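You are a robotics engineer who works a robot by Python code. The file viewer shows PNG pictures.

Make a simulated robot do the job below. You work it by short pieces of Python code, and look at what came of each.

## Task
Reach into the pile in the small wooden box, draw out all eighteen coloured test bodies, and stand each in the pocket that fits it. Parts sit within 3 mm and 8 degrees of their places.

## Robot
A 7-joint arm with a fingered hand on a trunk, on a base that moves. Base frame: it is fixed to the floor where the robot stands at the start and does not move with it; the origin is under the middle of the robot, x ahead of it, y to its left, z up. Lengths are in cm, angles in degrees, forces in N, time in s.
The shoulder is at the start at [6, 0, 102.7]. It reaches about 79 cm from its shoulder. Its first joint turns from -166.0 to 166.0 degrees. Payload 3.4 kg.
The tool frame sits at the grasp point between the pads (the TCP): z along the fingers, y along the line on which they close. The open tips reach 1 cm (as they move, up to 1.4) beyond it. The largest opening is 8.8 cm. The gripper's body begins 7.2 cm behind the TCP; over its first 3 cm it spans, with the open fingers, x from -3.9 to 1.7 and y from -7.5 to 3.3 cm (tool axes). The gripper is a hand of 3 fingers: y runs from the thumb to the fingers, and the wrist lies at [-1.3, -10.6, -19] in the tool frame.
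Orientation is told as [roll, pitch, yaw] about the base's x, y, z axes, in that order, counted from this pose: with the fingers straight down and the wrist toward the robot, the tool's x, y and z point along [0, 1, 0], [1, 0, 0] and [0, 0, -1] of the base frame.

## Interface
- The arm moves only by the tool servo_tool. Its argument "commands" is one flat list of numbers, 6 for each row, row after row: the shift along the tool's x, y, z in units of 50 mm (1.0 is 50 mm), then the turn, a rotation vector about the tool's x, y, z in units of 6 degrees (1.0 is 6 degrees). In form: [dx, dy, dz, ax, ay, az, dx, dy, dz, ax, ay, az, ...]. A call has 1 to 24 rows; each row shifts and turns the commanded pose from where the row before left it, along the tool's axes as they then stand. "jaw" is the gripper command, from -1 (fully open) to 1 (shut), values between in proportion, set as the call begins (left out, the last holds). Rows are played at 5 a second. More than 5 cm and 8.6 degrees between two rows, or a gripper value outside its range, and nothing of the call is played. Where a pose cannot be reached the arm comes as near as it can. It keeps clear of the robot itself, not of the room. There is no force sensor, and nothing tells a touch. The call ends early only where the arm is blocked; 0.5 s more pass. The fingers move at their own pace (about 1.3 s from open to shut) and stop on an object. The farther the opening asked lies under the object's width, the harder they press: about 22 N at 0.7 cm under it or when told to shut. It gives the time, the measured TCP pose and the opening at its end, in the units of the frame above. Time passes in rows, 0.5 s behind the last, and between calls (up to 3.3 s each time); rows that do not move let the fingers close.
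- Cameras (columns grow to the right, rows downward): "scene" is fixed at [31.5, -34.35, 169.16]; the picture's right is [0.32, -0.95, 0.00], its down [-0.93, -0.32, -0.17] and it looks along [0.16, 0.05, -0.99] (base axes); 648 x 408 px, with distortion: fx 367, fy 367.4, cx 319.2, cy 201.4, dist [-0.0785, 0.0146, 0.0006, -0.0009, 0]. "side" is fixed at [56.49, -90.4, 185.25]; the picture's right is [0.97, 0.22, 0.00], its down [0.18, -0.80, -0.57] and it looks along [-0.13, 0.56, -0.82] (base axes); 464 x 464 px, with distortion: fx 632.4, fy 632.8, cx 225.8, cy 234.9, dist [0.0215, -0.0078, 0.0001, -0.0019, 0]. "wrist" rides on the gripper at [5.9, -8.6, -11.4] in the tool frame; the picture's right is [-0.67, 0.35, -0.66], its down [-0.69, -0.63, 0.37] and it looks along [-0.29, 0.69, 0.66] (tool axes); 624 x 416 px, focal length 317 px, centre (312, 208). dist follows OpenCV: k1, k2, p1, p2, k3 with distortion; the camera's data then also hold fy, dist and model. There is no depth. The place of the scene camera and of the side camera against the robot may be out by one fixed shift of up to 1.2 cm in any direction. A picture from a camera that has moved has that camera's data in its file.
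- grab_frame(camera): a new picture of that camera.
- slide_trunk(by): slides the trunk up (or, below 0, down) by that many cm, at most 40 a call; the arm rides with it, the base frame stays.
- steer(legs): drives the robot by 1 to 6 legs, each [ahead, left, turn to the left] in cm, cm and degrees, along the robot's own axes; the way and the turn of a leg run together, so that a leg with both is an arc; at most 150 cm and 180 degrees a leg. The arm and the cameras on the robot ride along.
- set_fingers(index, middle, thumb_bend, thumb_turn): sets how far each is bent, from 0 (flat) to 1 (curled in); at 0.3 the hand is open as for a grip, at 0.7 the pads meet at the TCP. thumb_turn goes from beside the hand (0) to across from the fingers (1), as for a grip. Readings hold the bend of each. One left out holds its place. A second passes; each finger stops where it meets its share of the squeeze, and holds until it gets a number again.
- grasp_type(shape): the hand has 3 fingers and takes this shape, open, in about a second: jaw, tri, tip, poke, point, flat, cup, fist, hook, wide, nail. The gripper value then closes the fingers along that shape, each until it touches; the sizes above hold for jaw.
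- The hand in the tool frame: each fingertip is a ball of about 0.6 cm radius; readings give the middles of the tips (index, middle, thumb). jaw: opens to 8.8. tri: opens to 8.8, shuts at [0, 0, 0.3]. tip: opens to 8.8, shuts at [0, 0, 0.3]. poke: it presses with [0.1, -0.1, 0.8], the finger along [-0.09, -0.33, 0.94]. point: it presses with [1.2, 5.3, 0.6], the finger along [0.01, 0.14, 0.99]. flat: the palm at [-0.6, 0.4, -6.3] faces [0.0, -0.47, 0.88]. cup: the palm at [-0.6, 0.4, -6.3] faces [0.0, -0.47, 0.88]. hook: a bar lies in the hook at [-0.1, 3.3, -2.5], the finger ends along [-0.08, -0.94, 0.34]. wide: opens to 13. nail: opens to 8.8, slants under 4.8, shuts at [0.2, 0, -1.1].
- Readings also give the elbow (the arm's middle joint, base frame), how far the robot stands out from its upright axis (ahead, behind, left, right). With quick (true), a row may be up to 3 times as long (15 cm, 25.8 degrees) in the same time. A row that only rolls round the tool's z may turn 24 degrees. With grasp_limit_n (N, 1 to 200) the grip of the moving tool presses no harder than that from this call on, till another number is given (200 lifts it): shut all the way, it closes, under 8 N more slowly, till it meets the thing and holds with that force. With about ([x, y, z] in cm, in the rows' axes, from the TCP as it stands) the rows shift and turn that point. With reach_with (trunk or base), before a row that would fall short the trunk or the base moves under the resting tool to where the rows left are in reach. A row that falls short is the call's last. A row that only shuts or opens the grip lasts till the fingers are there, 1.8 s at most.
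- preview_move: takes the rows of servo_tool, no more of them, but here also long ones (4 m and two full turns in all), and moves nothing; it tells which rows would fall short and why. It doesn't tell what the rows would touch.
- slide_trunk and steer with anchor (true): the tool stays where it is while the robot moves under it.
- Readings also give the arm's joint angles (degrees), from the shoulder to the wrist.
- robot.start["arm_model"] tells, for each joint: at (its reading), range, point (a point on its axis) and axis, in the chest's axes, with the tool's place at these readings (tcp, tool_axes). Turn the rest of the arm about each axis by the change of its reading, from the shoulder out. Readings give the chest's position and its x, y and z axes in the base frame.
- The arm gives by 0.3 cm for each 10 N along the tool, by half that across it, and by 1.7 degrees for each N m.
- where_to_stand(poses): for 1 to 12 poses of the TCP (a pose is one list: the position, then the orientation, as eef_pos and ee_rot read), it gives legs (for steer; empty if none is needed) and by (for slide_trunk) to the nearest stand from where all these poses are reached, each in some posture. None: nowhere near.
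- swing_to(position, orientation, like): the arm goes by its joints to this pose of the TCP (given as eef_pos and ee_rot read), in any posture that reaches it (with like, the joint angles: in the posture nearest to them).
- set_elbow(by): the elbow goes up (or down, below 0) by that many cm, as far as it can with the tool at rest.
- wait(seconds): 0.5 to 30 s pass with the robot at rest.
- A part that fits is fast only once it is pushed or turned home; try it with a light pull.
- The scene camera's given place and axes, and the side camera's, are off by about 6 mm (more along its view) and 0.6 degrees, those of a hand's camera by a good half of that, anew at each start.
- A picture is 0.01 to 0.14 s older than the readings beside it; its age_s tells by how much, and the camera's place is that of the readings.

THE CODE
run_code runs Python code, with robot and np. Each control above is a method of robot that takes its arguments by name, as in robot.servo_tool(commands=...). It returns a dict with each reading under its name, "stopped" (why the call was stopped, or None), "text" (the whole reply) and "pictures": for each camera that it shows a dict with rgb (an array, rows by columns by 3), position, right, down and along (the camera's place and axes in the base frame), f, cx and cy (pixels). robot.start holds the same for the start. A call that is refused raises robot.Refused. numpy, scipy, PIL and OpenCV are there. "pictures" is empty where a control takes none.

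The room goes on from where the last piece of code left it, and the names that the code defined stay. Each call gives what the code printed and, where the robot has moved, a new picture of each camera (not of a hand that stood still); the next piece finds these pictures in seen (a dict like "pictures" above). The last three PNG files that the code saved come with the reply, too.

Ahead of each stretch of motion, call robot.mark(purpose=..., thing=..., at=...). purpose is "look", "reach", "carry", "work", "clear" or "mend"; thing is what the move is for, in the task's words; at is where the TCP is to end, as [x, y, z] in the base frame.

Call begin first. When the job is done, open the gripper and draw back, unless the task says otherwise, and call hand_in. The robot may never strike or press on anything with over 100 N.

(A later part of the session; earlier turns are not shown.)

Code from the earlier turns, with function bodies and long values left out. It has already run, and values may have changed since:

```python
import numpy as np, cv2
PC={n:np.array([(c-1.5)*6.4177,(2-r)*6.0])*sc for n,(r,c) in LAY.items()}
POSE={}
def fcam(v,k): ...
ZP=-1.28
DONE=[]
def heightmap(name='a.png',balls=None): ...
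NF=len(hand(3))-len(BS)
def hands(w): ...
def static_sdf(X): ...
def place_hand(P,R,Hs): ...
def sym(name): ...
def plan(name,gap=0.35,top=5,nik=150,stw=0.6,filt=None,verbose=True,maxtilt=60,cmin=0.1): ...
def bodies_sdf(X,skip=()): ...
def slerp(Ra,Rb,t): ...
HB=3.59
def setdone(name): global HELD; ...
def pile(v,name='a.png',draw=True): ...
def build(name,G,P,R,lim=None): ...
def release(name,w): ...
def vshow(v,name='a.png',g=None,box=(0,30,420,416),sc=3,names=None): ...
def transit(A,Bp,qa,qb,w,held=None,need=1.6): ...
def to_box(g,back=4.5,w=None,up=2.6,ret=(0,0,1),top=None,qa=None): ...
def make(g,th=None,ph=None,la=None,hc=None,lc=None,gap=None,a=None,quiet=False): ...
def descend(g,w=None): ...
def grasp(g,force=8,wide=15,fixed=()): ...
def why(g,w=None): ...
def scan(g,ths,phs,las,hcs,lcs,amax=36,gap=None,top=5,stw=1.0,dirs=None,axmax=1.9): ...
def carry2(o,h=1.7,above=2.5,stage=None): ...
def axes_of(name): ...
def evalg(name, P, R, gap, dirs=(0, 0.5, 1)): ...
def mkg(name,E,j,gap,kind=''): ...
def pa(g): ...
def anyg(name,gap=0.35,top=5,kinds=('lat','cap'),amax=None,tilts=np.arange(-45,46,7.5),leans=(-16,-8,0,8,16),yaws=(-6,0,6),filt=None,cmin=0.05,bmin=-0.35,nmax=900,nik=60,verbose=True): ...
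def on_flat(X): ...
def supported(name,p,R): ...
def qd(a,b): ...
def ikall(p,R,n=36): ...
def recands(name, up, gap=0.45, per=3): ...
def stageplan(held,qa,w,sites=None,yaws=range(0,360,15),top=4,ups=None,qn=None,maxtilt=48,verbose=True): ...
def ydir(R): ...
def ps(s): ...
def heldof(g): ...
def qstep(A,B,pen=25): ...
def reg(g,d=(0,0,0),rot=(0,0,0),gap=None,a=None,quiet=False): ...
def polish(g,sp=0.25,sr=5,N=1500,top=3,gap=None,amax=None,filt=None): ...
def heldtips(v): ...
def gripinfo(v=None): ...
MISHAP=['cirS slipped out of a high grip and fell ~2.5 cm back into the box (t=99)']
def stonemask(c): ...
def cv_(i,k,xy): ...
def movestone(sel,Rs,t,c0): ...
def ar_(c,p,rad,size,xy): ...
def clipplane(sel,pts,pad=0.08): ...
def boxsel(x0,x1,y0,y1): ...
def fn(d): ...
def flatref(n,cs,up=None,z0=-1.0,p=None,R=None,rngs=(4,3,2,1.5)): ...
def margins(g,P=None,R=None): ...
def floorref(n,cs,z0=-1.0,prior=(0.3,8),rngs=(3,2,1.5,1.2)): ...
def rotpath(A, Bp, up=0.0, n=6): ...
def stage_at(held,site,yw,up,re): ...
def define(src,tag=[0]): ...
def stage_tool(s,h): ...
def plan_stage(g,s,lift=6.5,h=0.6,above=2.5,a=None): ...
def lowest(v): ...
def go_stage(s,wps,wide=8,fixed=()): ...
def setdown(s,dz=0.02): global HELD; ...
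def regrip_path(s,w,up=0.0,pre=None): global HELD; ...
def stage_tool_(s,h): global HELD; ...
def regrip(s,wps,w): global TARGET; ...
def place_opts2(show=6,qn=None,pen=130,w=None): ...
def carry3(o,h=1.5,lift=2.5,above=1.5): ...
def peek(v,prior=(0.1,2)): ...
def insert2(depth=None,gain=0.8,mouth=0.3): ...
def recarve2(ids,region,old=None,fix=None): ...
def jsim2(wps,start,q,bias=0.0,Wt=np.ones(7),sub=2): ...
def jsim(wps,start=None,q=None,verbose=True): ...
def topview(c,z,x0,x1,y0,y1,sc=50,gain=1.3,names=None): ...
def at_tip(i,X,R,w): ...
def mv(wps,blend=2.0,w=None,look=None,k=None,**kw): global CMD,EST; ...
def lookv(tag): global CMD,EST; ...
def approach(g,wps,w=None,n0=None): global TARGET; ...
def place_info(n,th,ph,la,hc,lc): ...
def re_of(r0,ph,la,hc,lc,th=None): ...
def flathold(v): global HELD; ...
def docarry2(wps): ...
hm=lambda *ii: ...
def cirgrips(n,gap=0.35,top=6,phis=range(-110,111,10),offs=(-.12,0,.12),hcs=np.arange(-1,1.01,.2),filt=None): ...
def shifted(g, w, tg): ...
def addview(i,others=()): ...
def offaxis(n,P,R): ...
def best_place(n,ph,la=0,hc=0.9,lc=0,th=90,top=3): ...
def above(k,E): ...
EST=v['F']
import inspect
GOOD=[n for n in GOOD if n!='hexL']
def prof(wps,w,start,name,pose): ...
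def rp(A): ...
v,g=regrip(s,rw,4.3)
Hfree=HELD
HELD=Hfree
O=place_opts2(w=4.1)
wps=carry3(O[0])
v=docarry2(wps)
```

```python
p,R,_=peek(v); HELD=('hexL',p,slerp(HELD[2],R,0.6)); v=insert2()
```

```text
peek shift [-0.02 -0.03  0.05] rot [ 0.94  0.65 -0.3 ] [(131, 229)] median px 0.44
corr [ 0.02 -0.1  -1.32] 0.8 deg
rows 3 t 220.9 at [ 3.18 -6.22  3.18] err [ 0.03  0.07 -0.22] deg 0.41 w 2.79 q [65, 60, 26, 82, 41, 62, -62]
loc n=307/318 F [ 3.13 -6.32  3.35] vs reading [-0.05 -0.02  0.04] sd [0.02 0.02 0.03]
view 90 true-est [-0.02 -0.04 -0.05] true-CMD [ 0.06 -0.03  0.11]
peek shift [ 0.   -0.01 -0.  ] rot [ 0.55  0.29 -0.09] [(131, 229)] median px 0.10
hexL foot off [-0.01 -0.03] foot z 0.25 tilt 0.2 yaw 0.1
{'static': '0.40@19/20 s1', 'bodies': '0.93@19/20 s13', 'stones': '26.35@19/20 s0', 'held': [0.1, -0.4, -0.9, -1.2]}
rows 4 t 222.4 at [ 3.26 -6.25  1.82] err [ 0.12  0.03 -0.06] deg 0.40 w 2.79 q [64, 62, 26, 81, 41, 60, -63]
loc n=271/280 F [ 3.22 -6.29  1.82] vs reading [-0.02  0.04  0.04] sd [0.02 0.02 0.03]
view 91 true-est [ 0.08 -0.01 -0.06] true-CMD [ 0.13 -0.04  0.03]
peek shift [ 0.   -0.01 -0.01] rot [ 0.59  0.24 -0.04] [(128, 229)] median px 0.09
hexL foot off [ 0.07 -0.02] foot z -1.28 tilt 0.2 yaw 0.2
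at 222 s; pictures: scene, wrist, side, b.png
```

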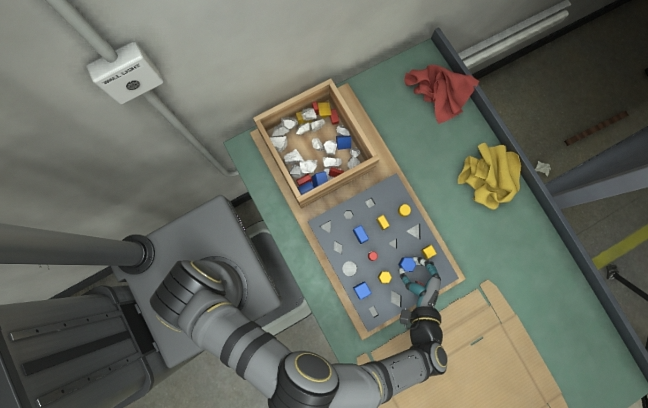

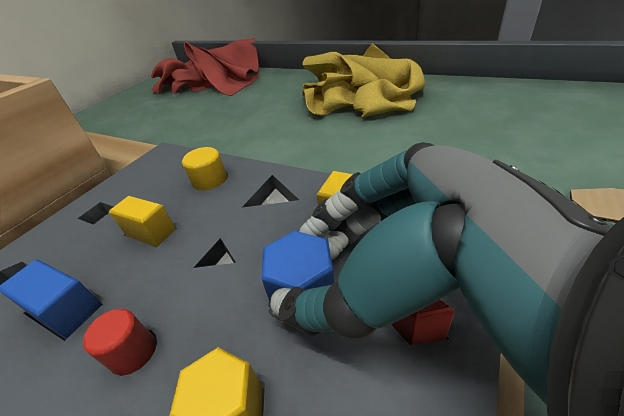

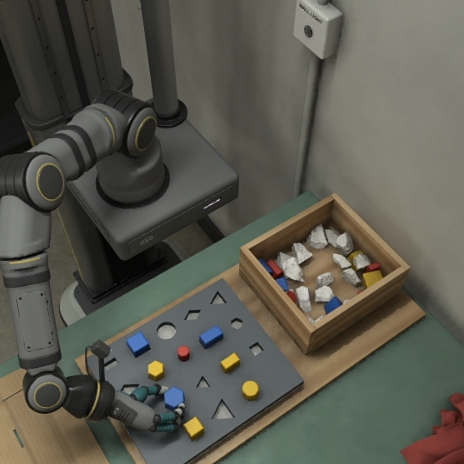

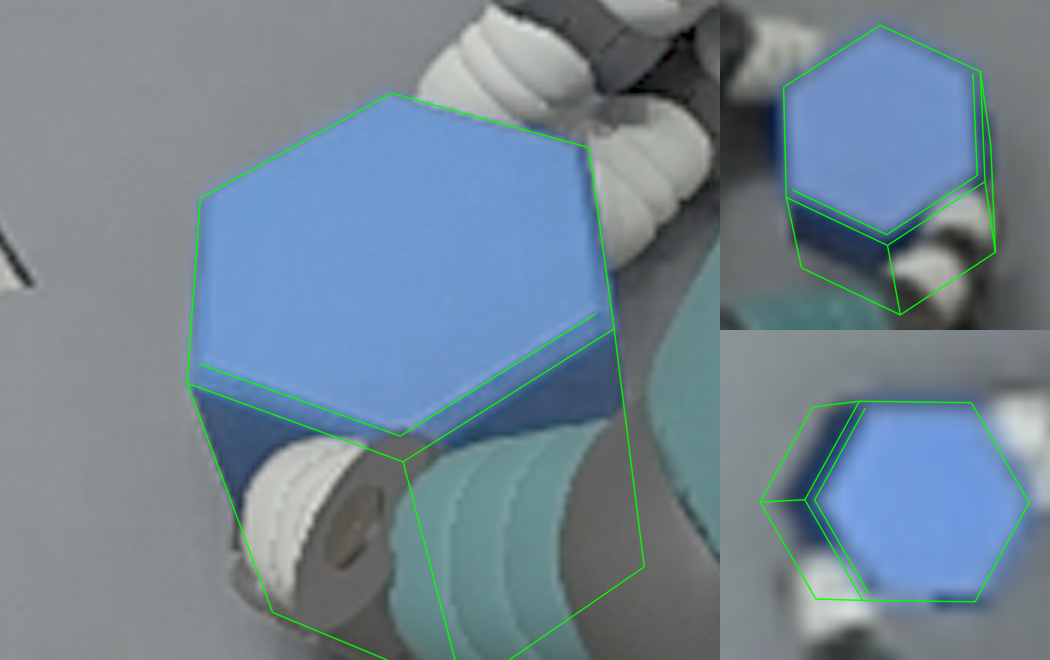

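```python
setdone('hexL'); FIX=[fcam(v,'side'),fcam(v,'scene')]; MISHAP.append('middle finger rested on triL with ~20 N while taking hexL')
flatref('triL',FIX); pile(v)
```

```text
triL [ 5.26 28.91  0.12] moved [-0.01  0.05 -0.02] axis [-0.93  0.38 -0.  ] [(64, 289), (102, 285)]
at 222 s; pictures: a.png
```

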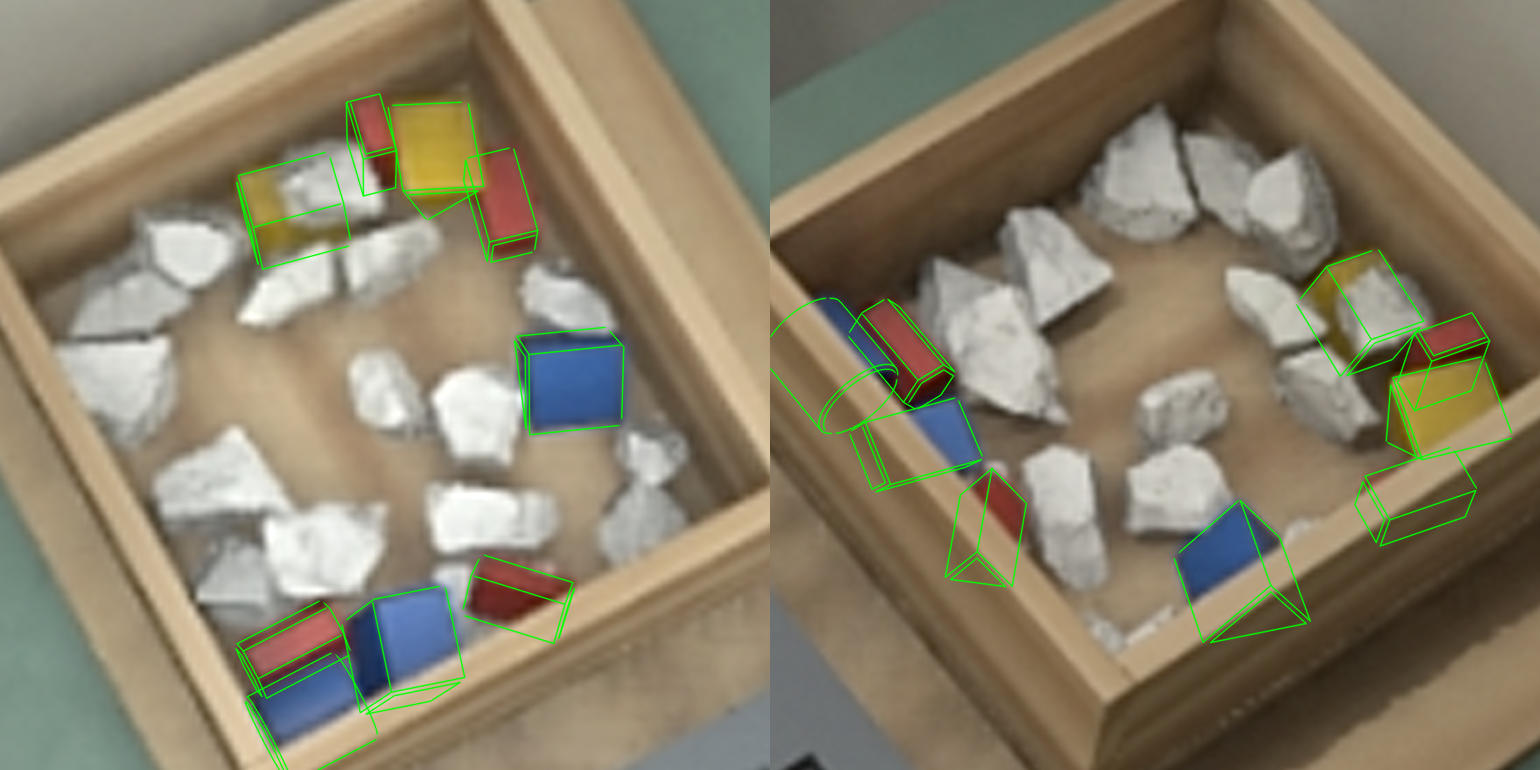

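```python
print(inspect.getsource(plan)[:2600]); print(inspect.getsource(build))
D1=plan('triL',top=6); A1=anyg('triL',top=6,kinds=('lat','cap','edge'))
```

```text
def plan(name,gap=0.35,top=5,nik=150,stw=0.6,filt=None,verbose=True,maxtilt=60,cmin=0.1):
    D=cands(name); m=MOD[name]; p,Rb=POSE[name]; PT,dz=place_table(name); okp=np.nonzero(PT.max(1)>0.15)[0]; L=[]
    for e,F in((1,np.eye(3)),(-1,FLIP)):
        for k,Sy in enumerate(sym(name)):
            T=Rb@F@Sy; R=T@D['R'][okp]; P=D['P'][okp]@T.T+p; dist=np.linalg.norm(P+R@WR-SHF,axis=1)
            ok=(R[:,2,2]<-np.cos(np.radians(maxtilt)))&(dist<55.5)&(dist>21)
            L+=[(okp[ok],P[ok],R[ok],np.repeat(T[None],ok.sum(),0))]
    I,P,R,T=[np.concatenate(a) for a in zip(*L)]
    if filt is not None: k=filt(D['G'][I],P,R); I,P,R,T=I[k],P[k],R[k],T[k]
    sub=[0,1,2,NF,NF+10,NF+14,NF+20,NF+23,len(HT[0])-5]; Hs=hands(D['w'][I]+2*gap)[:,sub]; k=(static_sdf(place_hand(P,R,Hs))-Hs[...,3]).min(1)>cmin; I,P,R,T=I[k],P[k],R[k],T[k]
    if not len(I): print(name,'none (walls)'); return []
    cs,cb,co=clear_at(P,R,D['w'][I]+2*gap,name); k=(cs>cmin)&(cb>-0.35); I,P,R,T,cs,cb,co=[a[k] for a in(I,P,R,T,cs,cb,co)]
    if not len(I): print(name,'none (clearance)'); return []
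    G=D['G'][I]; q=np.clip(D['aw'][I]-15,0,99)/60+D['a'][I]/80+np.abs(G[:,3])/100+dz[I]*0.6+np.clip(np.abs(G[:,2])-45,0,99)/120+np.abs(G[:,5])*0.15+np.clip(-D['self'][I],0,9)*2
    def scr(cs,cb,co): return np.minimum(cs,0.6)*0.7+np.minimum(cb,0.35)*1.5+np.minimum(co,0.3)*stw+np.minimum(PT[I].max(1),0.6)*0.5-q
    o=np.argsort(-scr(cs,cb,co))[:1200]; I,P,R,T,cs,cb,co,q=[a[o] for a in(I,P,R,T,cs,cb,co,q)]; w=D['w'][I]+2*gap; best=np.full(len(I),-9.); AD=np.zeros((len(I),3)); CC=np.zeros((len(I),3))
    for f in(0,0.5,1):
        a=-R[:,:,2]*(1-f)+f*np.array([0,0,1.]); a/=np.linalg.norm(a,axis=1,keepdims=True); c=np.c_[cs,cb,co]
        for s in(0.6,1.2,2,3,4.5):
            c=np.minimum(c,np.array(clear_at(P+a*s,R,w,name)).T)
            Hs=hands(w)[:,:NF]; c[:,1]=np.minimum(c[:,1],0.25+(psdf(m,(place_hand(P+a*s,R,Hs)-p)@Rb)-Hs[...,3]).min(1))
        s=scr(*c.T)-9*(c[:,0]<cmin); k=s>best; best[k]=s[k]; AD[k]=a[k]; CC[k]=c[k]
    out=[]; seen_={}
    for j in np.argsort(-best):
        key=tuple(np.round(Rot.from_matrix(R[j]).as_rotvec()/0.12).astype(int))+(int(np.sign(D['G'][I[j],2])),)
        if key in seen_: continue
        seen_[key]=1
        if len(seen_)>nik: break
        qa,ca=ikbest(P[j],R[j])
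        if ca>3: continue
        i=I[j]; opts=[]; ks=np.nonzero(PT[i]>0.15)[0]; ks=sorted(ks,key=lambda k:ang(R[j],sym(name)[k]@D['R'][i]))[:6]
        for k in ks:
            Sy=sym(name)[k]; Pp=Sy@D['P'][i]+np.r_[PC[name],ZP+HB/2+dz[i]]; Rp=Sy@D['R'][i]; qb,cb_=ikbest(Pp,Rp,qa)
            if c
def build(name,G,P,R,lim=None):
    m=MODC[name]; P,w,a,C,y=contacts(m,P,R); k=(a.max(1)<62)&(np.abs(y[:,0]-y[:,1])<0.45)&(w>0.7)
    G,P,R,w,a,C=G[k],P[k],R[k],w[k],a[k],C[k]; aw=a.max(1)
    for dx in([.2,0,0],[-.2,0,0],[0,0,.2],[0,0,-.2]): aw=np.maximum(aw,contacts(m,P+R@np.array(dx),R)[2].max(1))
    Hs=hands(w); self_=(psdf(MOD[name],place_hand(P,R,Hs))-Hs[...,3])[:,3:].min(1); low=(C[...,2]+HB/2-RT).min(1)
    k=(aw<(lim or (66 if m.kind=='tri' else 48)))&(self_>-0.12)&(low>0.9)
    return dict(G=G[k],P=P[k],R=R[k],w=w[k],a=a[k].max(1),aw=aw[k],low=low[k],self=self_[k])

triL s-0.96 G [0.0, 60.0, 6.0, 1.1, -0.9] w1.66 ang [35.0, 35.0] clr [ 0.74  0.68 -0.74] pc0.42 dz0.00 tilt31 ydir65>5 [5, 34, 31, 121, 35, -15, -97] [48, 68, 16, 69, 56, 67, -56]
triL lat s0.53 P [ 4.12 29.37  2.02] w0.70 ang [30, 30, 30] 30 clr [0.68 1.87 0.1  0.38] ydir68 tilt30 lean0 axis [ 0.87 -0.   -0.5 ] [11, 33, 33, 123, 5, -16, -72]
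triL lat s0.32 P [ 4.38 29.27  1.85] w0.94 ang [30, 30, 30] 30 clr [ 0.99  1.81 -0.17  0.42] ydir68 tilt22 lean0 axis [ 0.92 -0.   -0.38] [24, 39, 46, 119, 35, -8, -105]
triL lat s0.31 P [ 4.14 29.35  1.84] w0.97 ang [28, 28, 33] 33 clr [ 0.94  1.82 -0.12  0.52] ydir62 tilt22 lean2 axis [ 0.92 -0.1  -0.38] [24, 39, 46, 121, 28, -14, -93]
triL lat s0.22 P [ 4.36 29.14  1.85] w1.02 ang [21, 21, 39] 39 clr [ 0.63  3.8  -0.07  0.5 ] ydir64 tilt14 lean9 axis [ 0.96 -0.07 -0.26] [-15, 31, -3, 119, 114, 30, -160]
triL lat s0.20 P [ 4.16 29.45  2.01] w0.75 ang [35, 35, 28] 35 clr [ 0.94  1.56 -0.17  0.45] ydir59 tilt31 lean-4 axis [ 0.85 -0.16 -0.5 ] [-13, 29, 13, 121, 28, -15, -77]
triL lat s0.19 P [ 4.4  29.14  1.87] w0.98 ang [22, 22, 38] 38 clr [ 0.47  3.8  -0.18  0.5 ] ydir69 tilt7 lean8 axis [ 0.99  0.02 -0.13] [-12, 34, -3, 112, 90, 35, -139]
at 222 s; pictures: none, as the robot has not moved
```

```python
g0=D1[0]; print(g0['T'],g0['k'])
out=scan(g0,ths=[-6,0,6],phs=[40,45,50,55,60],las=[-6,0,6],hcs=[0.5,0.7,0.9,1.1],lcs=np.arange(-1.8,-0.5,0.15),amax=37,top=10)
```

```text
[[ 0.38  0.   -0.93]
 [ 0.93  0.    0.38]
 [ 0.   -1.   -0.  ]] 0
1.08 self 0.15 G [-6.  60.   6.   1.1 -1.8] w0.61 ang [29. 29. 31.] axial [1.56 0.37 1.24] margin +x-x+z-z [0.3 0.7 0.8 0.4] clr [0.6  1.94 0.17] dz0.00 tips z [1.62 2.34 1.81]
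1.02 self 0.12 G [ 0.  60.   0.   1.1 -1.8] w0.58 ang [30. 30. 30.] axial [1.63 0.42 1.2 ] margin +x-x+z-z [0.2 0.7 0.8 0.4] clr [0.75 1.94 0.22] dz0.00 tips z [1.61 2.33 1.83]
1.01 self 0.12 G [ 0.  60.   0.   0.9 -1.8] w0.58 ang [30. 30. 30.] axial [1.43 0.22 1.  ] margin +x-x+z-z [0.5 0.7 0.8 0.4] clr [0.8  1.96 0.09] dz0.00 tips z [1.61 2.33 1.83]
1.00 self 0.16 G [-6.   60.    6.    1.1  -1.65] w0.78 ang [29. 29. 31.] axial [1.56 0.37 1.25] margin +x-x+z-z [0.3 0.8 0.8 0.6] clr [0.45 1.81 0.08] dz0.00 tips z [1.47 2.19 1.66]
0.94 self 0.15 G [-6.  60.   6.   0.9 -1.8] w0.61 ang [29. 29. 31.] axial [1.36 0.17 1.04] margin +x-x+z-z [0.5 0.7 0.8 0.4] clr [0.63 1.97 0.03] dz0.02 tips z [1.62 2.34 1.81]
0.92 self 0.13 G [ 0.   60.    0.    1.1  -1.65] w0.76 ang [30. 30. 30.] axial [1.63 0.42 1.2 ] margin +x-x+z-z [0.2 0.8 0.8 0.5] clr [0.61 1.81 0.07] dz0.00 tips z [1.46 2.18 1.68]
0.89 self 0.10 G [ 0.  60.   6.   1.1 -1.8] w0.59 ang [35. 35. 25.] axial [1.57 0.38 1.25] margin +x-x+z-z [0.3 0.8 0.8 0.4] clr [1.4  1.64 0.1 ] dz0.00 tips z [1.53 2.24 1.91]
0.88 self 0.13 G [ 0.   60.    0.    0.9  -1.65] w0.76 ang [30. 30. 30.] axial [1.43 0.22 1.  ] margin +x-x+z-z [0.5 0.8 0.8 0.6] clr [ 0.66  1.83 -0.02] dz0.00 tips z [1.46 2.18 1.68]
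0.79 self 0.16 G [-6.   60.    6.    0.9  -1.65] w0.78 ang [29. 29. 31.] axial [1.36 0.17 1.05] margin +x-x+z-z [0.6 0.8 0.8 0.6] clr [ 0.48  1.84 -0.09] dz0.02 tips z [1.47 2.19 1.66]
0.75 self 0.10 G [ 0.  60.   0.   0.9 -1.5] w0.94 ang [30. 30. 30.] axial [1.43 0.22 1.  ] margin +x-x+z-z [0.5 0.8 0.8 0.7] clr [ 0.52  1.72 -0.08] dz0.00 tips z [1.31 2.03 1.53]
at 222 s; pictures: none, as the robot has not moved
```

```python
for G_ in [(-6,60,6,1.0,-1.6),(0,60,0,1.0,-1.6),(-10,60,10,1.0,-1.6),(6,60,-6,1.0,-1.6)]:
    h=make(g0,*G_); qs,cq=ikall(h['P'],h['R'],36); i=np.argsort(cq)[:6]; print('ydir %.0f'%ydir(h['R']),h['R'][2],[(qs[j].round().astype(int).tolist(),round(cq[j])) for j in i[::2]])
    h['qa']=qs[i[0]]; h['a']=out[1]['a']
    wps=to_box(h,w=2.0); jsim(wps+[(h['P'],h['R'],1.3)])
print(out[1]['a'])
```

```text
G [-6.  60.   6.   1.  -1.6] w0.84 ang [29. 29. 31.] axial [1.46 0.26 1.15] margin +x-x+z-z [0.4 0.8 0.8 0.6] clr [ 0.42  1.8  -0.02] dz0.00 tips z [1.42 2.14 1.61]
ydir 65 [-0.5   0.01 -0.87] [([-26, 28, -5, 124, -25, -20, -24], 6), ([-45, 31, -25, 124, -36, -25, -6], 17), ([10, 33, 33, 124, 11, -18, -74], 29)]
transit up,d4,pw (20, 10, 1) clear 0.8 len 37 zmax 10.9
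{'static': '0.55@0/100 s1', 'bodies': '-0.72@0/100 s2', 'stones': '4.09@99/100 s2'}
jsim step 16 travel [93, 63, 51, 48, 96, 76, 75] end [-4, 20, 21, 128, -1, -13, -52] margin 19 |q6|min 2 arm clr 2.0 elbow [-27.  13.  47.]
every row is in reach
jsim step 46 travel [106, 72, 57, 52, 136, 85, 113] end [-38, 29, -17, 124, -32, -23, -12] margin 19 |q6|min 1 arm clr 2.0 elbow [-26.  20.  44.]
G [ 0.  60.   0.   1.  -1.6] w0.82 ang [30. 30. 30.] axial [1.53 0.32 1.1 ] margin +x-x+z-z [0.4 0.8 0.8 0.6] clr [0.58 1.8  0.02] dz0.00 tips z [1.41 2.13 1.63]
ydir 68 [-0.5   0.   -0.87] [([-25, 28, -5, 123, -33, -20, -20], 6), ([-6, 29, 16, 123, -16, -17, -43], 19), ([-25, 28, -5, 123, 147, 20, 160], 31)]
transit up,d4,pw (20, 10, 1) clear 0.6 len 38 zmax 11.3
{'static': '0.55@0/105 s1', 'bodies': '-0.72@0/105 s2', 'stones': '4.11@104/105 s2'}
jsim step 24 travel [98, 62, 54, 47, 115, 78, 88] end [-34, 19, -11, 128, -38, -16, -11] margin 19 |q6|min 1 arm clr 2.0 elbow [-29.  17.  47.]
every row is in reach
jsim step 11 travel [85, 72, 57, 51, 92, 80, 74] end [-8, 29, 14, 123, -18, -17, -40] margin 19 |q6|min 1 arm clr 2.0 elbow [-23.  14.  45.]
G [-10.   60.   10.    1.   -1.6] w0.87 ang [29. 29. 32.] axial [1.4  0.22 1.18] margin +x-x+z-z [0.5 0.8 0.8 0.6] clr [ 0.36  1.78 -0.1 ] dz0.00 tips z [1.42 2.13 1.59]
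ydir 63 [-0.49  0.02 -0.87] [([-27, 28, -5, 124, -21, -20, -26], 6), ([-45, 31, -25, 124, -33, -24, -7], 17), ([-60, 36, -40, 124, -40, -29, 8], 28)]
transit up,d4,pw (20, 10, 1) clear 0.8 len 37 zmax 10.7
{'static': '0.57@0/95 s1', 'bodies': '-0.72@0/95 s2', 'stones': '4.07@94/95 s2'}
jsim step 11 travel [78, 62, 32, 48, 70, 77, 50] end [-13, 19, 12, 129, -4, -14, -45] margin 18 |q6|min 2 arm clr 2.0 elbow [-27.  14.  47.]
every row is in reach
jsim step 52 travel [98, 78, 60, 52, 124, 83, 98] end [15, 35, 39, 124, 20, -20, -84] margin 19 |q6|min 0 arm clr 2.0 elbow [-21.   9.  43.]
G [ 6.  60.  -6.   1.  -1.6] w0.82 ang [31. 31. 29.] axial [1.59 0.35 1.04] margin +x-x+z-z [0.3 0.8 0.8 0.6] clr [ 0.86  1.8  -0.01] dz0.00 tips z [1.39 2.11 1.64]
ydir 71 [-0.5  -0.01 -0.87] [([-24, 28, -5, 123, -41, -20, -14], 6), ([-5, 29, 15, 123, -27, -16, -36], 20), ([11, 33, 33, 123, -2, -14, -67], 36)]
transit up,d4,pw (20, 10, 0.7) clear 1.3 len 39 zmax 10.5
{'static': '0.55@0/110 s1', 'bodies': '-0.72@0/110 s2', 'stones': '4.12@109/110 s2'}
jsim step 11 travel [94, 56, 69, 46, 104, 74, 78] end [-6, 19, 17, 127, -31, -12, -28] margin 20 |q6|min 0 arm clr 2.0 elbow [-27.  13.  47.]
every row is in reach
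jsim step 16 travel [101, 66, 71, 51, 127, 79, 100] end [-10, 29, 10, 123, -31, -17, -30] margin 20 |q6|min 1 arm clr 2.0 elbow [-23.  14.  45.]
[-0.46  0.19  0.87]
at 222 s; pictures: scene, wrist, side
```

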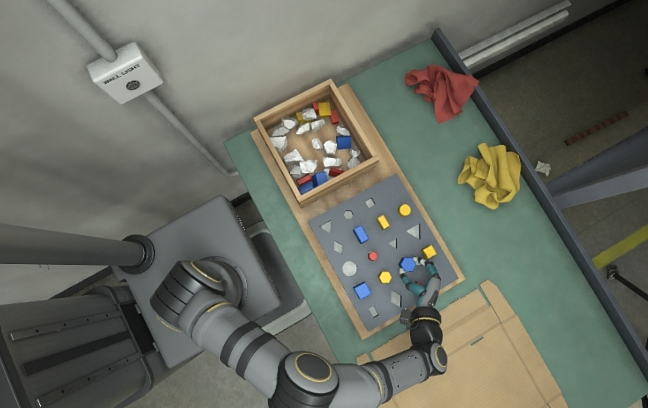

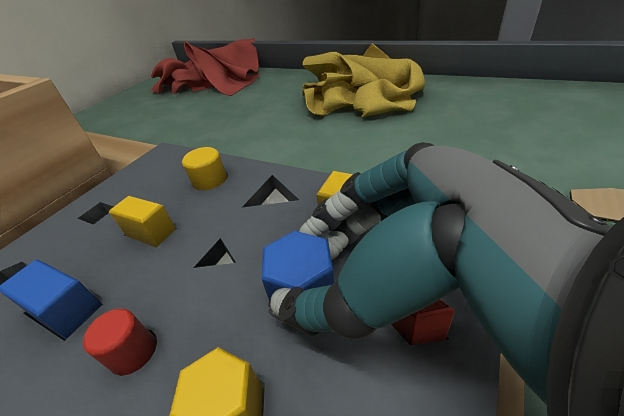

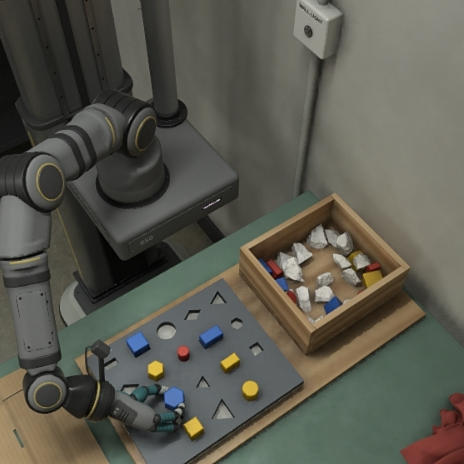

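```python
def placeall(h,w=None):
    n=h['name']
    for k,Sy in enumerate(sym(n)):
        Pp=Sy@h['Pb']+np.r_[PC[n],ZP+HB/2+h['dz']]; Rp=Sy@h['Rb']; Hp=hands([w or h['w']+0.9]); X=place_hand(Pp[None],Rp[None],Hp); r=Hp[...,3]; st=(static_sdf(X)-r)[0]; bd=(bodies_sdf(X,[m_ for m_ in POSE if m_ not in DONE])-r)[0]
        qs,cq=ikall(Pp,Rp,72); print('   k',k,'ydir %.0f'%ydir(Rp),'tips %.2f links %.2f far %.2f bodies %.2f@%d'%(st[:3].min(),st[3:NF].min(),st[NF:].min(),bd.min(),bd.argmin()),[(qs[j].round().astype(int).tolist(),round(cq[j])) for j in np.argsort(cq)[:2]])
for G_ in [(180,-60,0,1.0,1.6),(180,-50,0,1.0,1.6),(180,-42,0,1.0,1.6),(0,60,0,1.0,-1.6),(0,55,0,1.0,-1.6)]:
    h=make(g0,*G_,a=(-0.3,0.1,1)); qs,cq=ikall(h['P'],h['R'],36); i=np.argsort(cq)[:6]; print('ydir %.0f'%ydir(h['R']),h['R'][2],[(qs[j].round().astype(int).tolist(),round(cq[j])) for j in i[::2]]); why(h); placeall(h)
```

```text
G [180.  -60.    0.    1.    1.6] w0.80 ang [30. 30. 30.] axial [0.47 1.7  0.88] margin +x-x+z-z [0.8 0.2 0.8 0.3] clr [-2.   3.8 -0.3] dz0.00 tips z [2.02 1.33 1.76]
ydir -112 [ 0.5  -0.   -0.87] [([-38, 55, 4, 75, 138, -81, 3], 6), ([-30, 56, 16, 75, 129, -85, 7], 16), ([-16, 62, 38, 75, 112, -95, 13], 41)]
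   static -1.70 back 4.5 sphere 68 [-2.82 43.5  22.12];   bodies 3.80 back 0.0 sphere 68 [-1.53 43.07 17.83];   self 0.19 back 0.0 sphere 1 [ 3.13 28.19  1.33];   stones -0.30 back 0.0 sphere 2 [ 4.95 30.47  1.76]; a [-0.29  0.1   0.95]
   k 0 ydir 180 tips 0.41 links 0.62 far 3.28 bodies 0.10@4 []
   k 1 ydir -60 tips 0.41 links 0.63 far 3.76 bodies 0.63@23 []
   k 2 ydir 60 tips 0.41 links 0.62 far 0.84 bodies -0.33@5 [([22, 38, -1, 128, 143, 56, 119], 1), ([22, 38, -1, 128, -37, -56, -61], 1)]
G [180.  -50.    0.    1.    1.6] w0.80 ang [30. 30. 30.] axial [0.53 1.63 0.89] margin +x-x+z-z [0.8 0.3 0.8 0.4] clr [-2.99  3.8  -0.28] dz0.00 tips z [2.11 1.22 1.78]
ydir -112 [ 0.64 -0.   -0.77] [([-40, 56, 4, 79, 131, -81, 15], 8), ([-32, 57, 16, 79, 122, -86, 18], 18), ([-25, 60, 27, 79, 114, -91, 21], 30)]
   static -2.69 back 4.5 sphere 68 [-5.26 44.49 20.02];   bodies 3.80 back 0.0 sphere 68 [-3.98 44.06 15.73];   self 0.14 back 0.0 sphere 1 [ 3.2  28.15  1.22];   stones -0.28 back 0.0 sphere 2 [ 4.94 30.47  1.78]; a [-0.29  0.1   0.95]
   k 0 ydir 180 tips 0.47 links 0.81 far 3.80 bodies 0.26@4 []
   k 1 ydir -60 tips 0.47 links 0.81 far 3.80 bodies 0.73@23 [([-5, 84, 1, 27, -54, 97, 56], 169), ([-5, 84, 1, 27, 126, -97, -124], 169)]
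   k 2 ydir 60 tips 0.47 links 0.81 far 3.30 bodies -0.39@5 [([25, 35, 2, 125, 132, 44, 133], 1), ([25, 35, 2, 125, -48, -44, -47], 1)]
G [180.  -42.    0.    1.    1.6] w0.79 ang [30. 30. 30.] axial [0.59 1.55 0.9 ] margin +x-x+z-z [0.7 0.5 0.8 0.4] clr [-3.67  3.8  -0.26] dz0.00 tips z [2.17 1.13 1.8 ]
ydir -112 [ 0.74 -0.   -0.67] [([-42, 58, 5, 80, -55, 82, -156], 11), ([-50, 58, -7, 80, 134, -78, 20], 13), ([-34, 59, 16, 80, 117, -87, 27], 22)]
   static -3.37 back 4.5 sphere 68 [-6.95 45.17 18.04];   bodies 3.80 back 0.0 sphere 68 [-5.67 44.74 13.75];   self 0.10 back 0.0 sphere 1 [ 3.26 28.12  1.13];   stones -0.26 back 0.0 sphere 2 [ 4.93 30.46  1.8 ]; a [-0.29  0.1   0.95]
   k 0 ydir 180 tips 0.53 links 0.95 far 3.80 bodies 0.54@4 []
   k 1 ydir -60 tips 0.53 links 0.96 far 3.80 bodies 0.80@19 [([-4, 71, 2, 47, -53, 86, 67], 39), ([-4, 71, 2, 47, 127, -86, -113], 39)]
   k 2 ydir 60 tips 0.53 links 0.95 far 3.80 bodies -0.34@5 [([28, 33, 4, 122, 119, 36, 150], 3), ([28, 33, 4, 122, -61, -36, -30], 3)]
G [ 0.  60.   0.   1.  -1.6] w0.82 ang [30. 30. 30.] axial [1.53 0.32 1.1 ] margin +x-x+z-z [0.4 0.8 0.8 0.6] clr [0.58 1.8  0.02] dz0.00 tips z [1.41 2.13 1.63]
ydir 68 [-0.5   0.   -0.87] [([-25, 28, -5, 123, -33, -20, -20], 6), ([-6, 29, 16, 123, -16, -17, -43], 19), ([-25, 28, -5, 123, 147, 20, 160], 31)]
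   static 0.88 back 0.0 sphere 70 [-10.88  24.49   9.75];   bodies 1.80 back 0.0 sphere 3 [ 4.45 32.2   2.05];   self 0.11 back 0.0 sphere 0 [ 4.35 30.72  1.41];   stones 0.02 back 0.0 sphere 1 [ 5.5  30.33  2.13]; a [-0.29  0.1   0.95]
   k 0 ydir 0 tips 0.25 links 0.70 far 2.69 bodies 0.77@23 [([38, 64, -1, 76, 77, 71, -66], 23), ([38, 64, -1, 76, -103, -71, 114], 23)]
   k 1 ydir 120 tips 0.25 links 0.70 far 3.60 bodies 0.04@13 []
   k 2 ydir -120 tips 0.25 links 0.70 far -2.51 bodies 0.61@23 [([-13, 50, -2, 106, -85, 65, -135], 1), ([-13, 50, -2, 106, 95, -65, 45], 1)]
G [ 0.  55.   0.   1.  -1.6] w0.82 ang [30. 30. 30.] axial [1.5  0.36 1.1 ] margin +x-x+z-z [0.4 0.8 0.8 0.6] clr [-0.61  1.72  0.03] dz0.00 tips z [1.37 2.19 1.62]
ydir 68 [-0.57  0.   -0.82] [([-26, 28, -4, 126, -17, -24, -37], 3), ([-45, 31, -24, 126, -27, -27, -19], 17), ([-60, 36, -39, 126, -34, -31, -5], 28)]
   static -0.31 back 0.0 sphere 70 [-11.48  24.73   8.65];   bodies 1.72 back 0.0 sphere 6 [ 4.16 32.67  2.5 ];   self 0.08 back 0.0 sphere 0 [ 4.38 30.71  1.37];   stones 0.03 back 0.0 sphere 0 [ 4.38 30.71  1.37]; a [-0.29  0.1   0.95]
   k 0 ydir 0 tips 0.29 links 0.84 far 3.45 bodies 0.92@23 [([37, 61, -2, 79, 77, 68, -69], 16), ([37, 61, -2, 79, -103, -68, 111], 16)]
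   k 1 ydir 120 tips 0.29 links 0.84 far 3.80 bodies 0.01@12 []
   k 2 ydir -120 tips 0.29 links 0.84 far -0.99 bodies 0.65@23 [([-12, 48, -2, 106, -82, 62, -142], 1), ([-12, 48, -2, 106, 98, -62, 38], 1)]
at 222 s; pictures: none, as the robot has not moved
```

```python
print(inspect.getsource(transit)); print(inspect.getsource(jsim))
g=make(g0,0,60,0,0.95,-1.6,gap=0.45,a=(-0.35,0.14,0.93)); g['qa']=np.array([-6,29,16,123,-16,-17,-43.]); g['k']=0
wps=to_box(g,w=4.1)
```

```text
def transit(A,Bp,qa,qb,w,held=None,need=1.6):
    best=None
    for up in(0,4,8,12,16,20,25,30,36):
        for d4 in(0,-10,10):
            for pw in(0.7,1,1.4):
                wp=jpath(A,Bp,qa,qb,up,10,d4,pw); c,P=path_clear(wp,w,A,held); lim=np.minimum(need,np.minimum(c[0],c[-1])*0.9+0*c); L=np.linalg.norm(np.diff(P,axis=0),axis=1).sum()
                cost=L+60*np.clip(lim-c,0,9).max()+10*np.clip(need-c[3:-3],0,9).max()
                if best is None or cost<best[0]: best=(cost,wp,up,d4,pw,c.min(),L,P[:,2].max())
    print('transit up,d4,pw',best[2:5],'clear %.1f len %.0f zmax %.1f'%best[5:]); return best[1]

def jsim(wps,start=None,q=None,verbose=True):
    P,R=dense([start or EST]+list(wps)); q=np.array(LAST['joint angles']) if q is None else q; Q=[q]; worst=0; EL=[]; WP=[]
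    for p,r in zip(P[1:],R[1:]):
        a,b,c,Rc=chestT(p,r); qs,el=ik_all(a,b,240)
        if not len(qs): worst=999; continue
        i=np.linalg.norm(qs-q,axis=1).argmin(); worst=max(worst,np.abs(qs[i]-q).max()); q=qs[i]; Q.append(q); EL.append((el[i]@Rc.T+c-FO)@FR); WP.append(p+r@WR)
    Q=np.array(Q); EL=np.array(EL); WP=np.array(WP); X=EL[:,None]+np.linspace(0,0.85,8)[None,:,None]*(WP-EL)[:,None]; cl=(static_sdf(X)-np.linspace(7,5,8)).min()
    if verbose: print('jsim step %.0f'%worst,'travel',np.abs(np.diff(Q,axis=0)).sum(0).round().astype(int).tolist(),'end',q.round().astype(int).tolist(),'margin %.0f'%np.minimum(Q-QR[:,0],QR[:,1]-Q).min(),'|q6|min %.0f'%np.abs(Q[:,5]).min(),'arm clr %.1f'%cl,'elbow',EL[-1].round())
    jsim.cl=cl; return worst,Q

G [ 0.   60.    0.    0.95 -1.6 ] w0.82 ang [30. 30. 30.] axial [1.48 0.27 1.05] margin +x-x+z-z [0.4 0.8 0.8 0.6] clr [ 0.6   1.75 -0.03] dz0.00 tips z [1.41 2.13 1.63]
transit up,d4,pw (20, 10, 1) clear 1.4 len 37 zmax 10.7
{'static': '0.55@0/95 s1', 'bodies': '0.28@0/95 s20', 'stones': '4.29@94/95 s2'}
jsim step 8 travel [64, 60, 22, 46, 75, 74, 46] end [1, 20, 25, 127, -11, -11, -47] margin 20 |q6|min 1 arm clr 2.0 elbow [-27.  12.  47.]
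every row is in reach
at 222 s; pictures: scene, wrist, side
```

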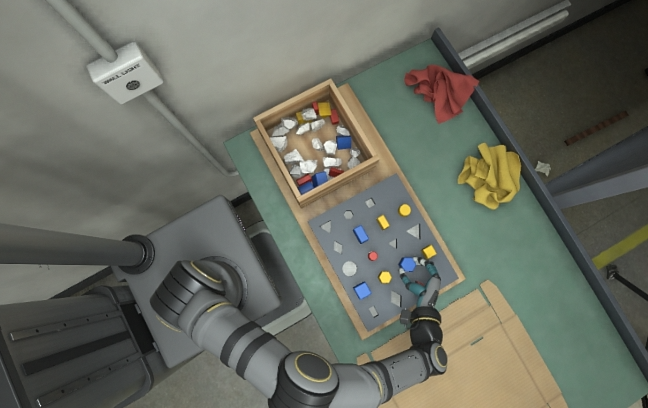

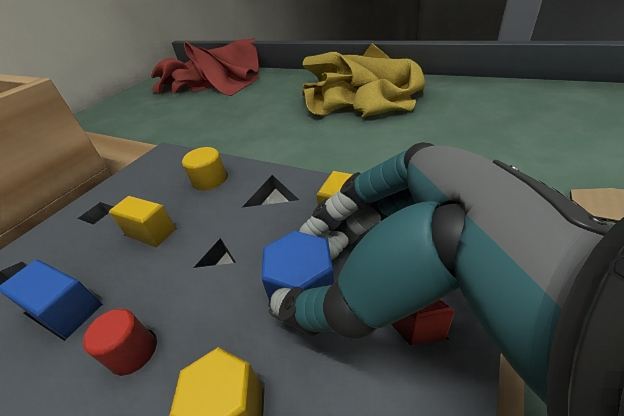

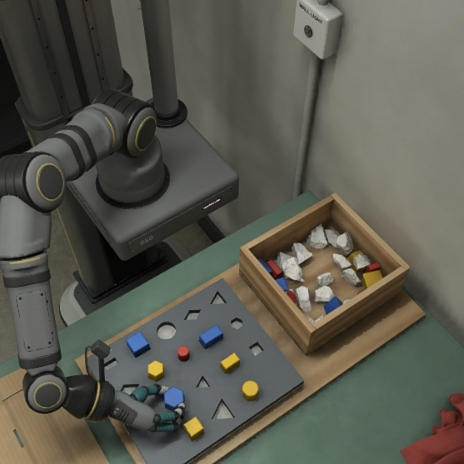

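```python
GOOD=[n for n in GOOD if n!='triL']
release('hexL',4.1); v=approach(g,wps,w=1.5)
w92=v['cam']; flatref('triL',[w92]+FIX); vshow(v,g=g,box=(0,40,420,410),sc=3.2)
```

```text
open 3.98 223.6
rows 2 t 224.7 at [ 3.52 -3.62  5.4 ] err [0.22 0.2  0.05] deg 0.43 w 4.1 q [61, 50, 26, 88, 38, 57, -59]
rows 15 t 228.3 at [ 2.72 29.83  6.12] err [ 0.12 -0.15  0.03] deg 0.36 w 1.58 q [2, 20, 26, 127, -9, -11, -49]
loc n=143/168 F [ 2.66 29.74  6.2 ] vs reading [-0.01 -0.06  0.09] sd [0.03 0.02 0.02]
view 92 true-est [ 0.07 -0.24  0.12] true-CMD [ 0.12 -0.26  0.13]
triL [ 5.23 28.89  0.12] moved [-0.03 -0.02  0.  ] axis [-0.93  0.36  0.  ] [(160, 206), (66, 289), (106, 285)]
at 228 s; pictures: scene, wrist, side, a.png
```

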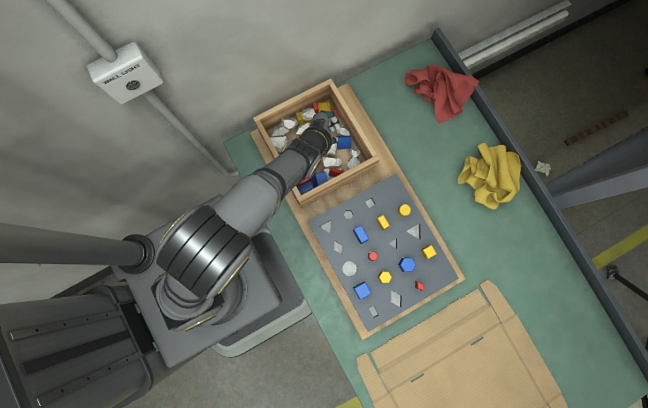

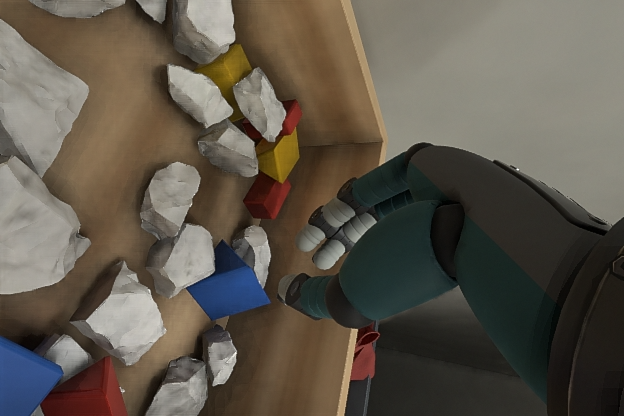

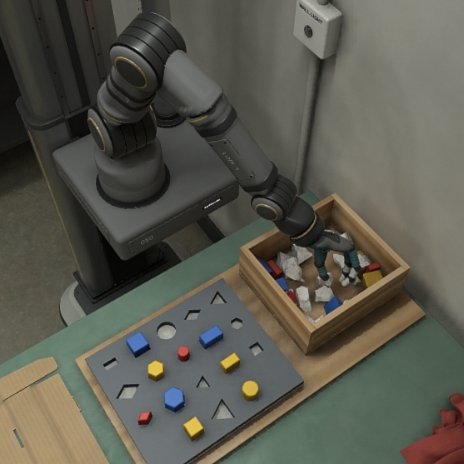

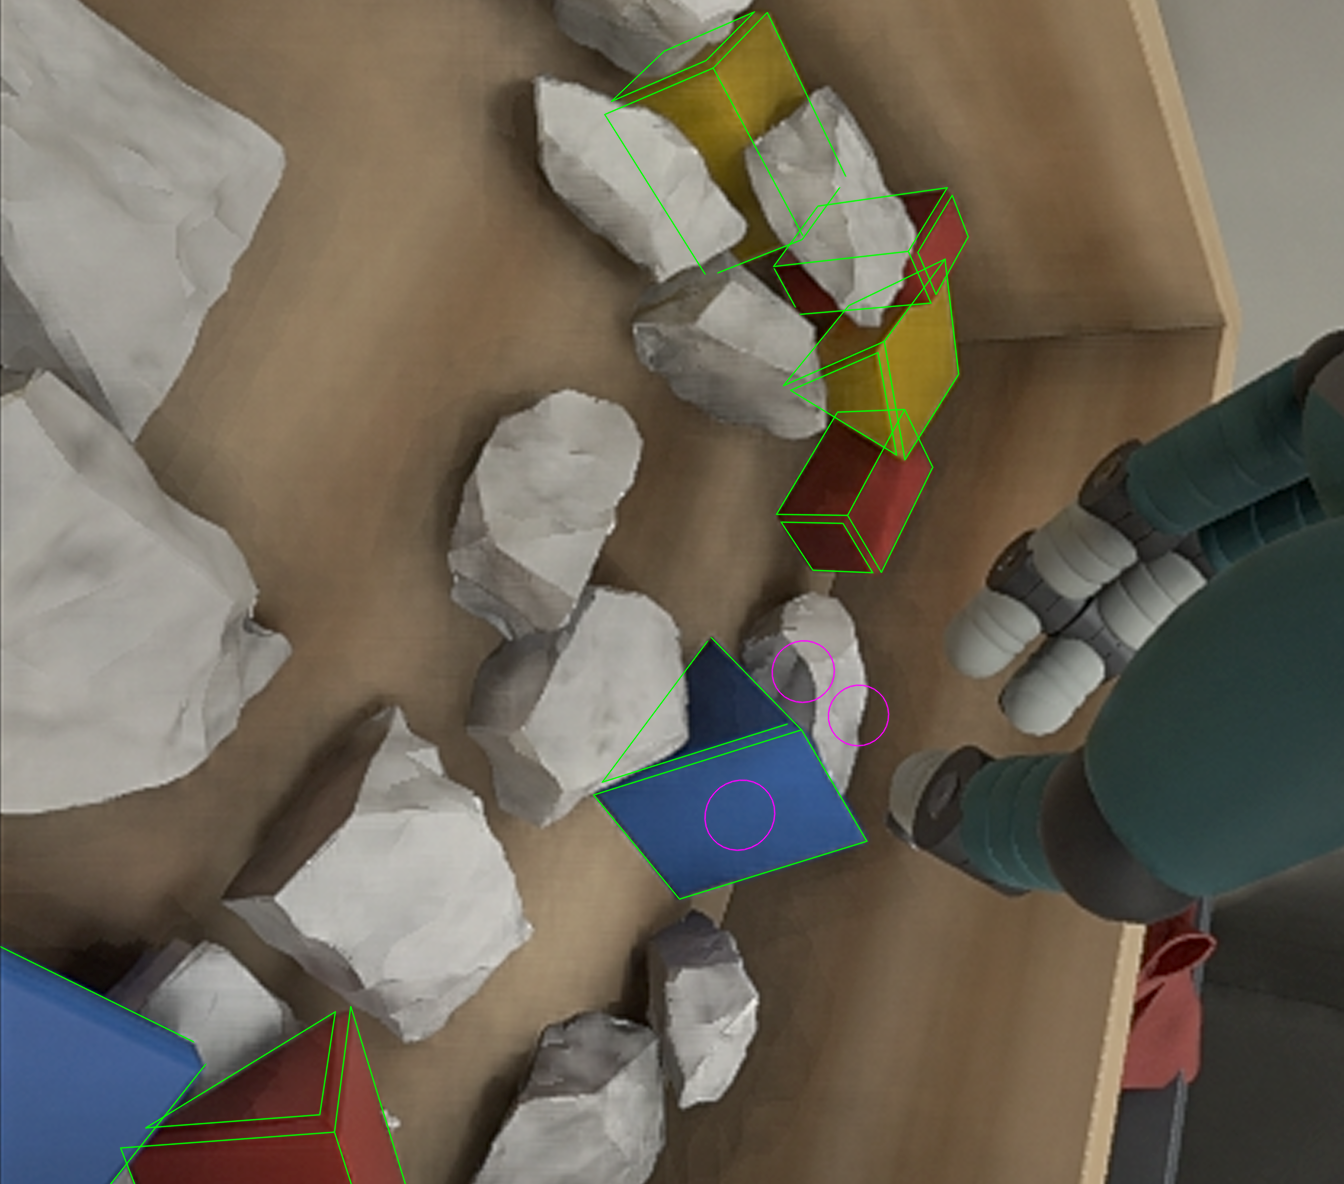

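```python
addview(92); heightmap('b.png')
for lc in (-1.3,-1.45,-1.6):
    for hc in (0.85,1.0):
        h=make(g,0,60,0,hc,lc,gap=0.36); why(h)
```

```text
G [ 0.   60.    0.    0.85 -1.3 ] w1.17 ang [30. 30. 30.] axial [1.38 0.17 0.95] margin +x-x+z-z [0.5 0.8 0.8 0.8] clr [ 0.42  1.58 -0.29] dz0.02 tips z [1.11 1.83 1.34]
   static 0.72 back 0.0 sphere 70 [-10.65  24.13   9.5 ];   bodies 1.58 back 0.0 sphere 6 [ 4.31 32.65  2.32];   self 0.13 back 0.0 sphere 0 [ 4.51 30.82  1.11];   stones -0.29 back 0.0 sphere 1 [ 5.66 30.45  1.83]; a [-0.35  0.14  0.93]
G [ 0.  60.   0.   1.  -1.3] w1.17 ang [30. 30. 30.] axial [1.53 0.32 1.1 ] margin +x-x+z-z [0.4 0.8 0.8 0.7] clr [ 0.37  1.58 -0.29] dz0.00 tips z [1.11 1.83 1.34]
   static 0.67 back 0.0 sphere 70 [-10.79  24.18   9.5 ];   bodies 1.58 back 0.0 sphere 6 [ 4.17 32.71  2.32];   self 0.13 back 0.0 sphere 0 [ 4.37 30.88  1.11];   stones -0.29 back 0.0 sphere 1 [ 5.52 30.51  1.83]; a [-0.35  0.14  0.93]
G [ 0.   60.    0.    0.85 -1.45] w1.00 ang [30. 30. 30.] axial [1.38 0.17 0.95] margin +x-x+z-z [0.5 0.8 0.8 0.8] clr [ 0.56  1.71 -0.14] dz0.02 tips z [1.26 1.98 1.49]
   static 0.86 back 0.0 sphere 70 [-10.65  24.13   9.65];   bodies 1.71 back 0.0 sphere 6 [ 4.29 32.61  2.47];   self 0.12 back 0.0 sphere 0 [ 4.47 30.73  1.26];   stones -0.14 back 0.0 sphere 1 [ 5.63 30.36  1.98]; a [-0.35  0.14  0.93]
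G [ 0.   60.    0.    1.   -1.45] w1.00 ang [30. 30. 30.] axial [1.53 0.32 1.1 ] margin +x-x+z-z [0.4 0.8 0.8 0.7] clr [ 0.51  1.71 -0.13] dz0.00 tips z [1.26 1.98 1.49]
   static 0.81 back 0.0 sphere 70 [-10.79  24.18   9.65];   bodies 1.71 back 0.0 sphere 6 [ 4.15 32.66  2.47];   self 0.12 back 0.0 sphere 0 [ 4.33 30.78  1.26];   stones -0.13 back 0.0 sphere 1 [ 5.49 30.41  1.98]; a [-0.35  0.14  0.93]
G [ 0.   60.    0.    0.85 -1.6 ] w0.82 ang [30. 30. 30.] axial [1.38 0.17 0.95] margin +x-x+z-z [0.5 0.8 0.8 0.6] clr [0.7  1.84 0.01] dz0.02 tips z [1.41 2.13 1.64]
   static 1.00 back 0.0 sphere 70 [-10.65  24.13   9.8 ];   bodies 1.84 back 0.0 sphere 6 [ 4.28 32.56  2.62];   self 0.11 back 0.0 sphere 0 [ 4.43 30.64  1.41];   stones 0.01 back 0.0 sphere 0 [ 4.43 30.64  1.41]; a [-0.35  0.14  0.93]
G [ 0.  60.   0.   1.  -1.6] w0.82 ang [30. 30. 30.] axial [1.53 0.32 1.1 ] margin +x-x+z-z [0.4 0.8 0.8 0.6] clr [0.65 1.84 0.02] dz0.00 tips z [1.41 2.13 1.64]
   static 0.95 back 0.0 sphere 70 [-10.79  24.18   9.8 ];   bodies 1.84 back 0.0 sphere 3 [ 4.36 32.18  2.04];   self 0.11 back 0.0 sphere 0 [ 4.29 30.69  1.41];   stones 0.02 back 0.0 sphere 1 [ 5.45 30.32  2.13]; a [-0.35  0.14  0.93]
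at 228 s; pictures: b.png
```

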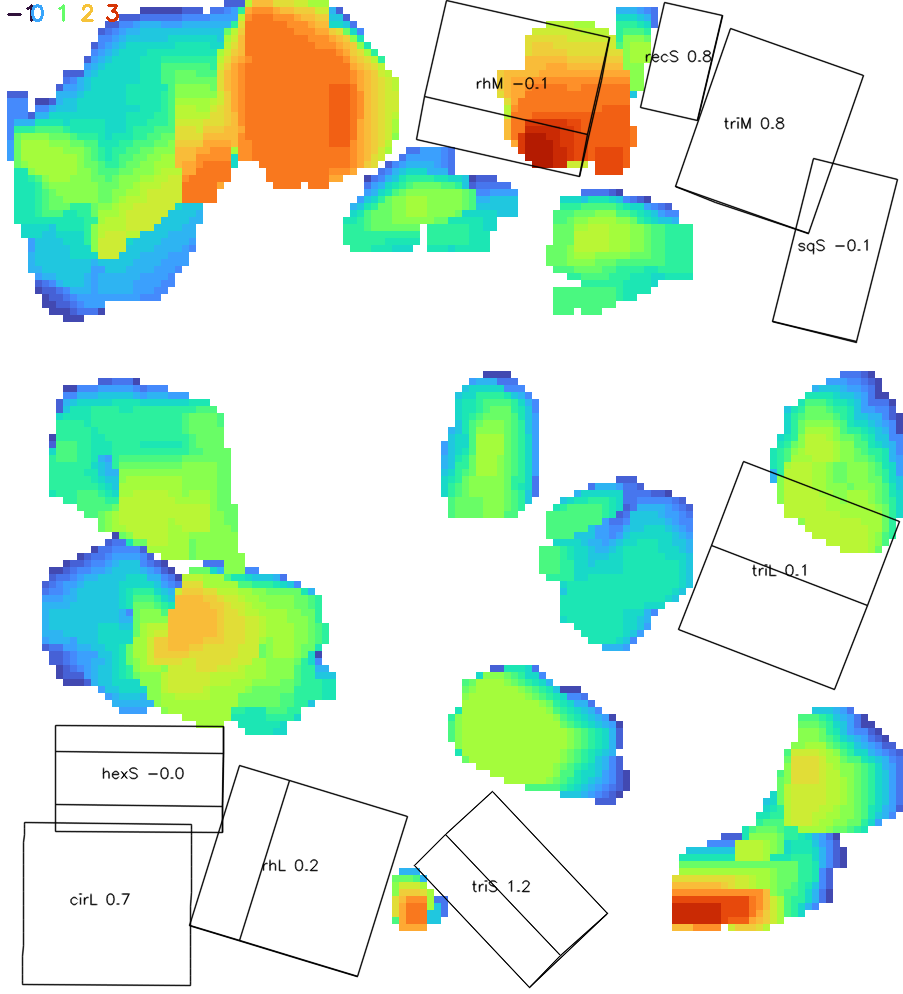

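```python
g=make(g,0,60,0,0.95,-1.52,gap=0.33,a=(-0.35,0.0,0.93)); gs=shifted(g,1.58,1.58-g['w']-0.2); why(gs,1.58)
v=descend(gs); margins(g,*EST)
```

```text
G [ 0.   60.    0.    0.95 -1.52] w0.91 ang [30. 30. 30.] axial [1.48 0.27 1.05] margin +x-x+z-z [0.4 0.8 0.8 0.7] clr [ 0.59  1.77 -0.06] dz0.00 tips z [1.33 2.05 1.56]
   static 0.88 back 0.0 sphere 70 [-10.79  24.04   9.72];   bodies 1.87 back 0.0 sphere 6 [ 4.14 32.5   2.54];   self -0.00 back 0.0 sphere 0 [ 4.31 30.6   1.33];   stones -0.06 back 0.0 sphere 1 [ 5.47 30.23  2.05]; a [-0.35  0.    0.94]
{'static': '0.88@19/20 s70', 'bodies': '1.87@19/20 s6', 'stones': '-0.06@19/20 s1'}
rows 4 t 229.7 at [ 4.25 29.36  1.93] err [0.16 0.16 0.09] deg 0.42 w 1.59 q [1, 30, 22, 123, -12, -16, -52]
loc n=95/117 F [ 4.16 29.28  1.87] vs reading [-0.01 -0.11 -0.02] sd [0.04 0.04 0.01]
view 93 true-est [0.07 0.09 0.03] true-CMD [0.11 0.   0.07]
off plan [-0.05  0.11 -0.01] 0.0 deg
tips [[0.5, 1.24, 0.31], [-0.85, 1.37, 0.32], [0.0, -1.4, 0.19]]
w0.88 ang [30. 30. 30.] margin +x-x+z-z [0.4 1.  1.  0.6] balls in body [[0.46, 1.7, 1.44], [1.29, 1.7, 0.23], [1.83, -0.23, 1.01]] dy 0.42
at 230 s; pictures: scene, wrist, side, a.png
```

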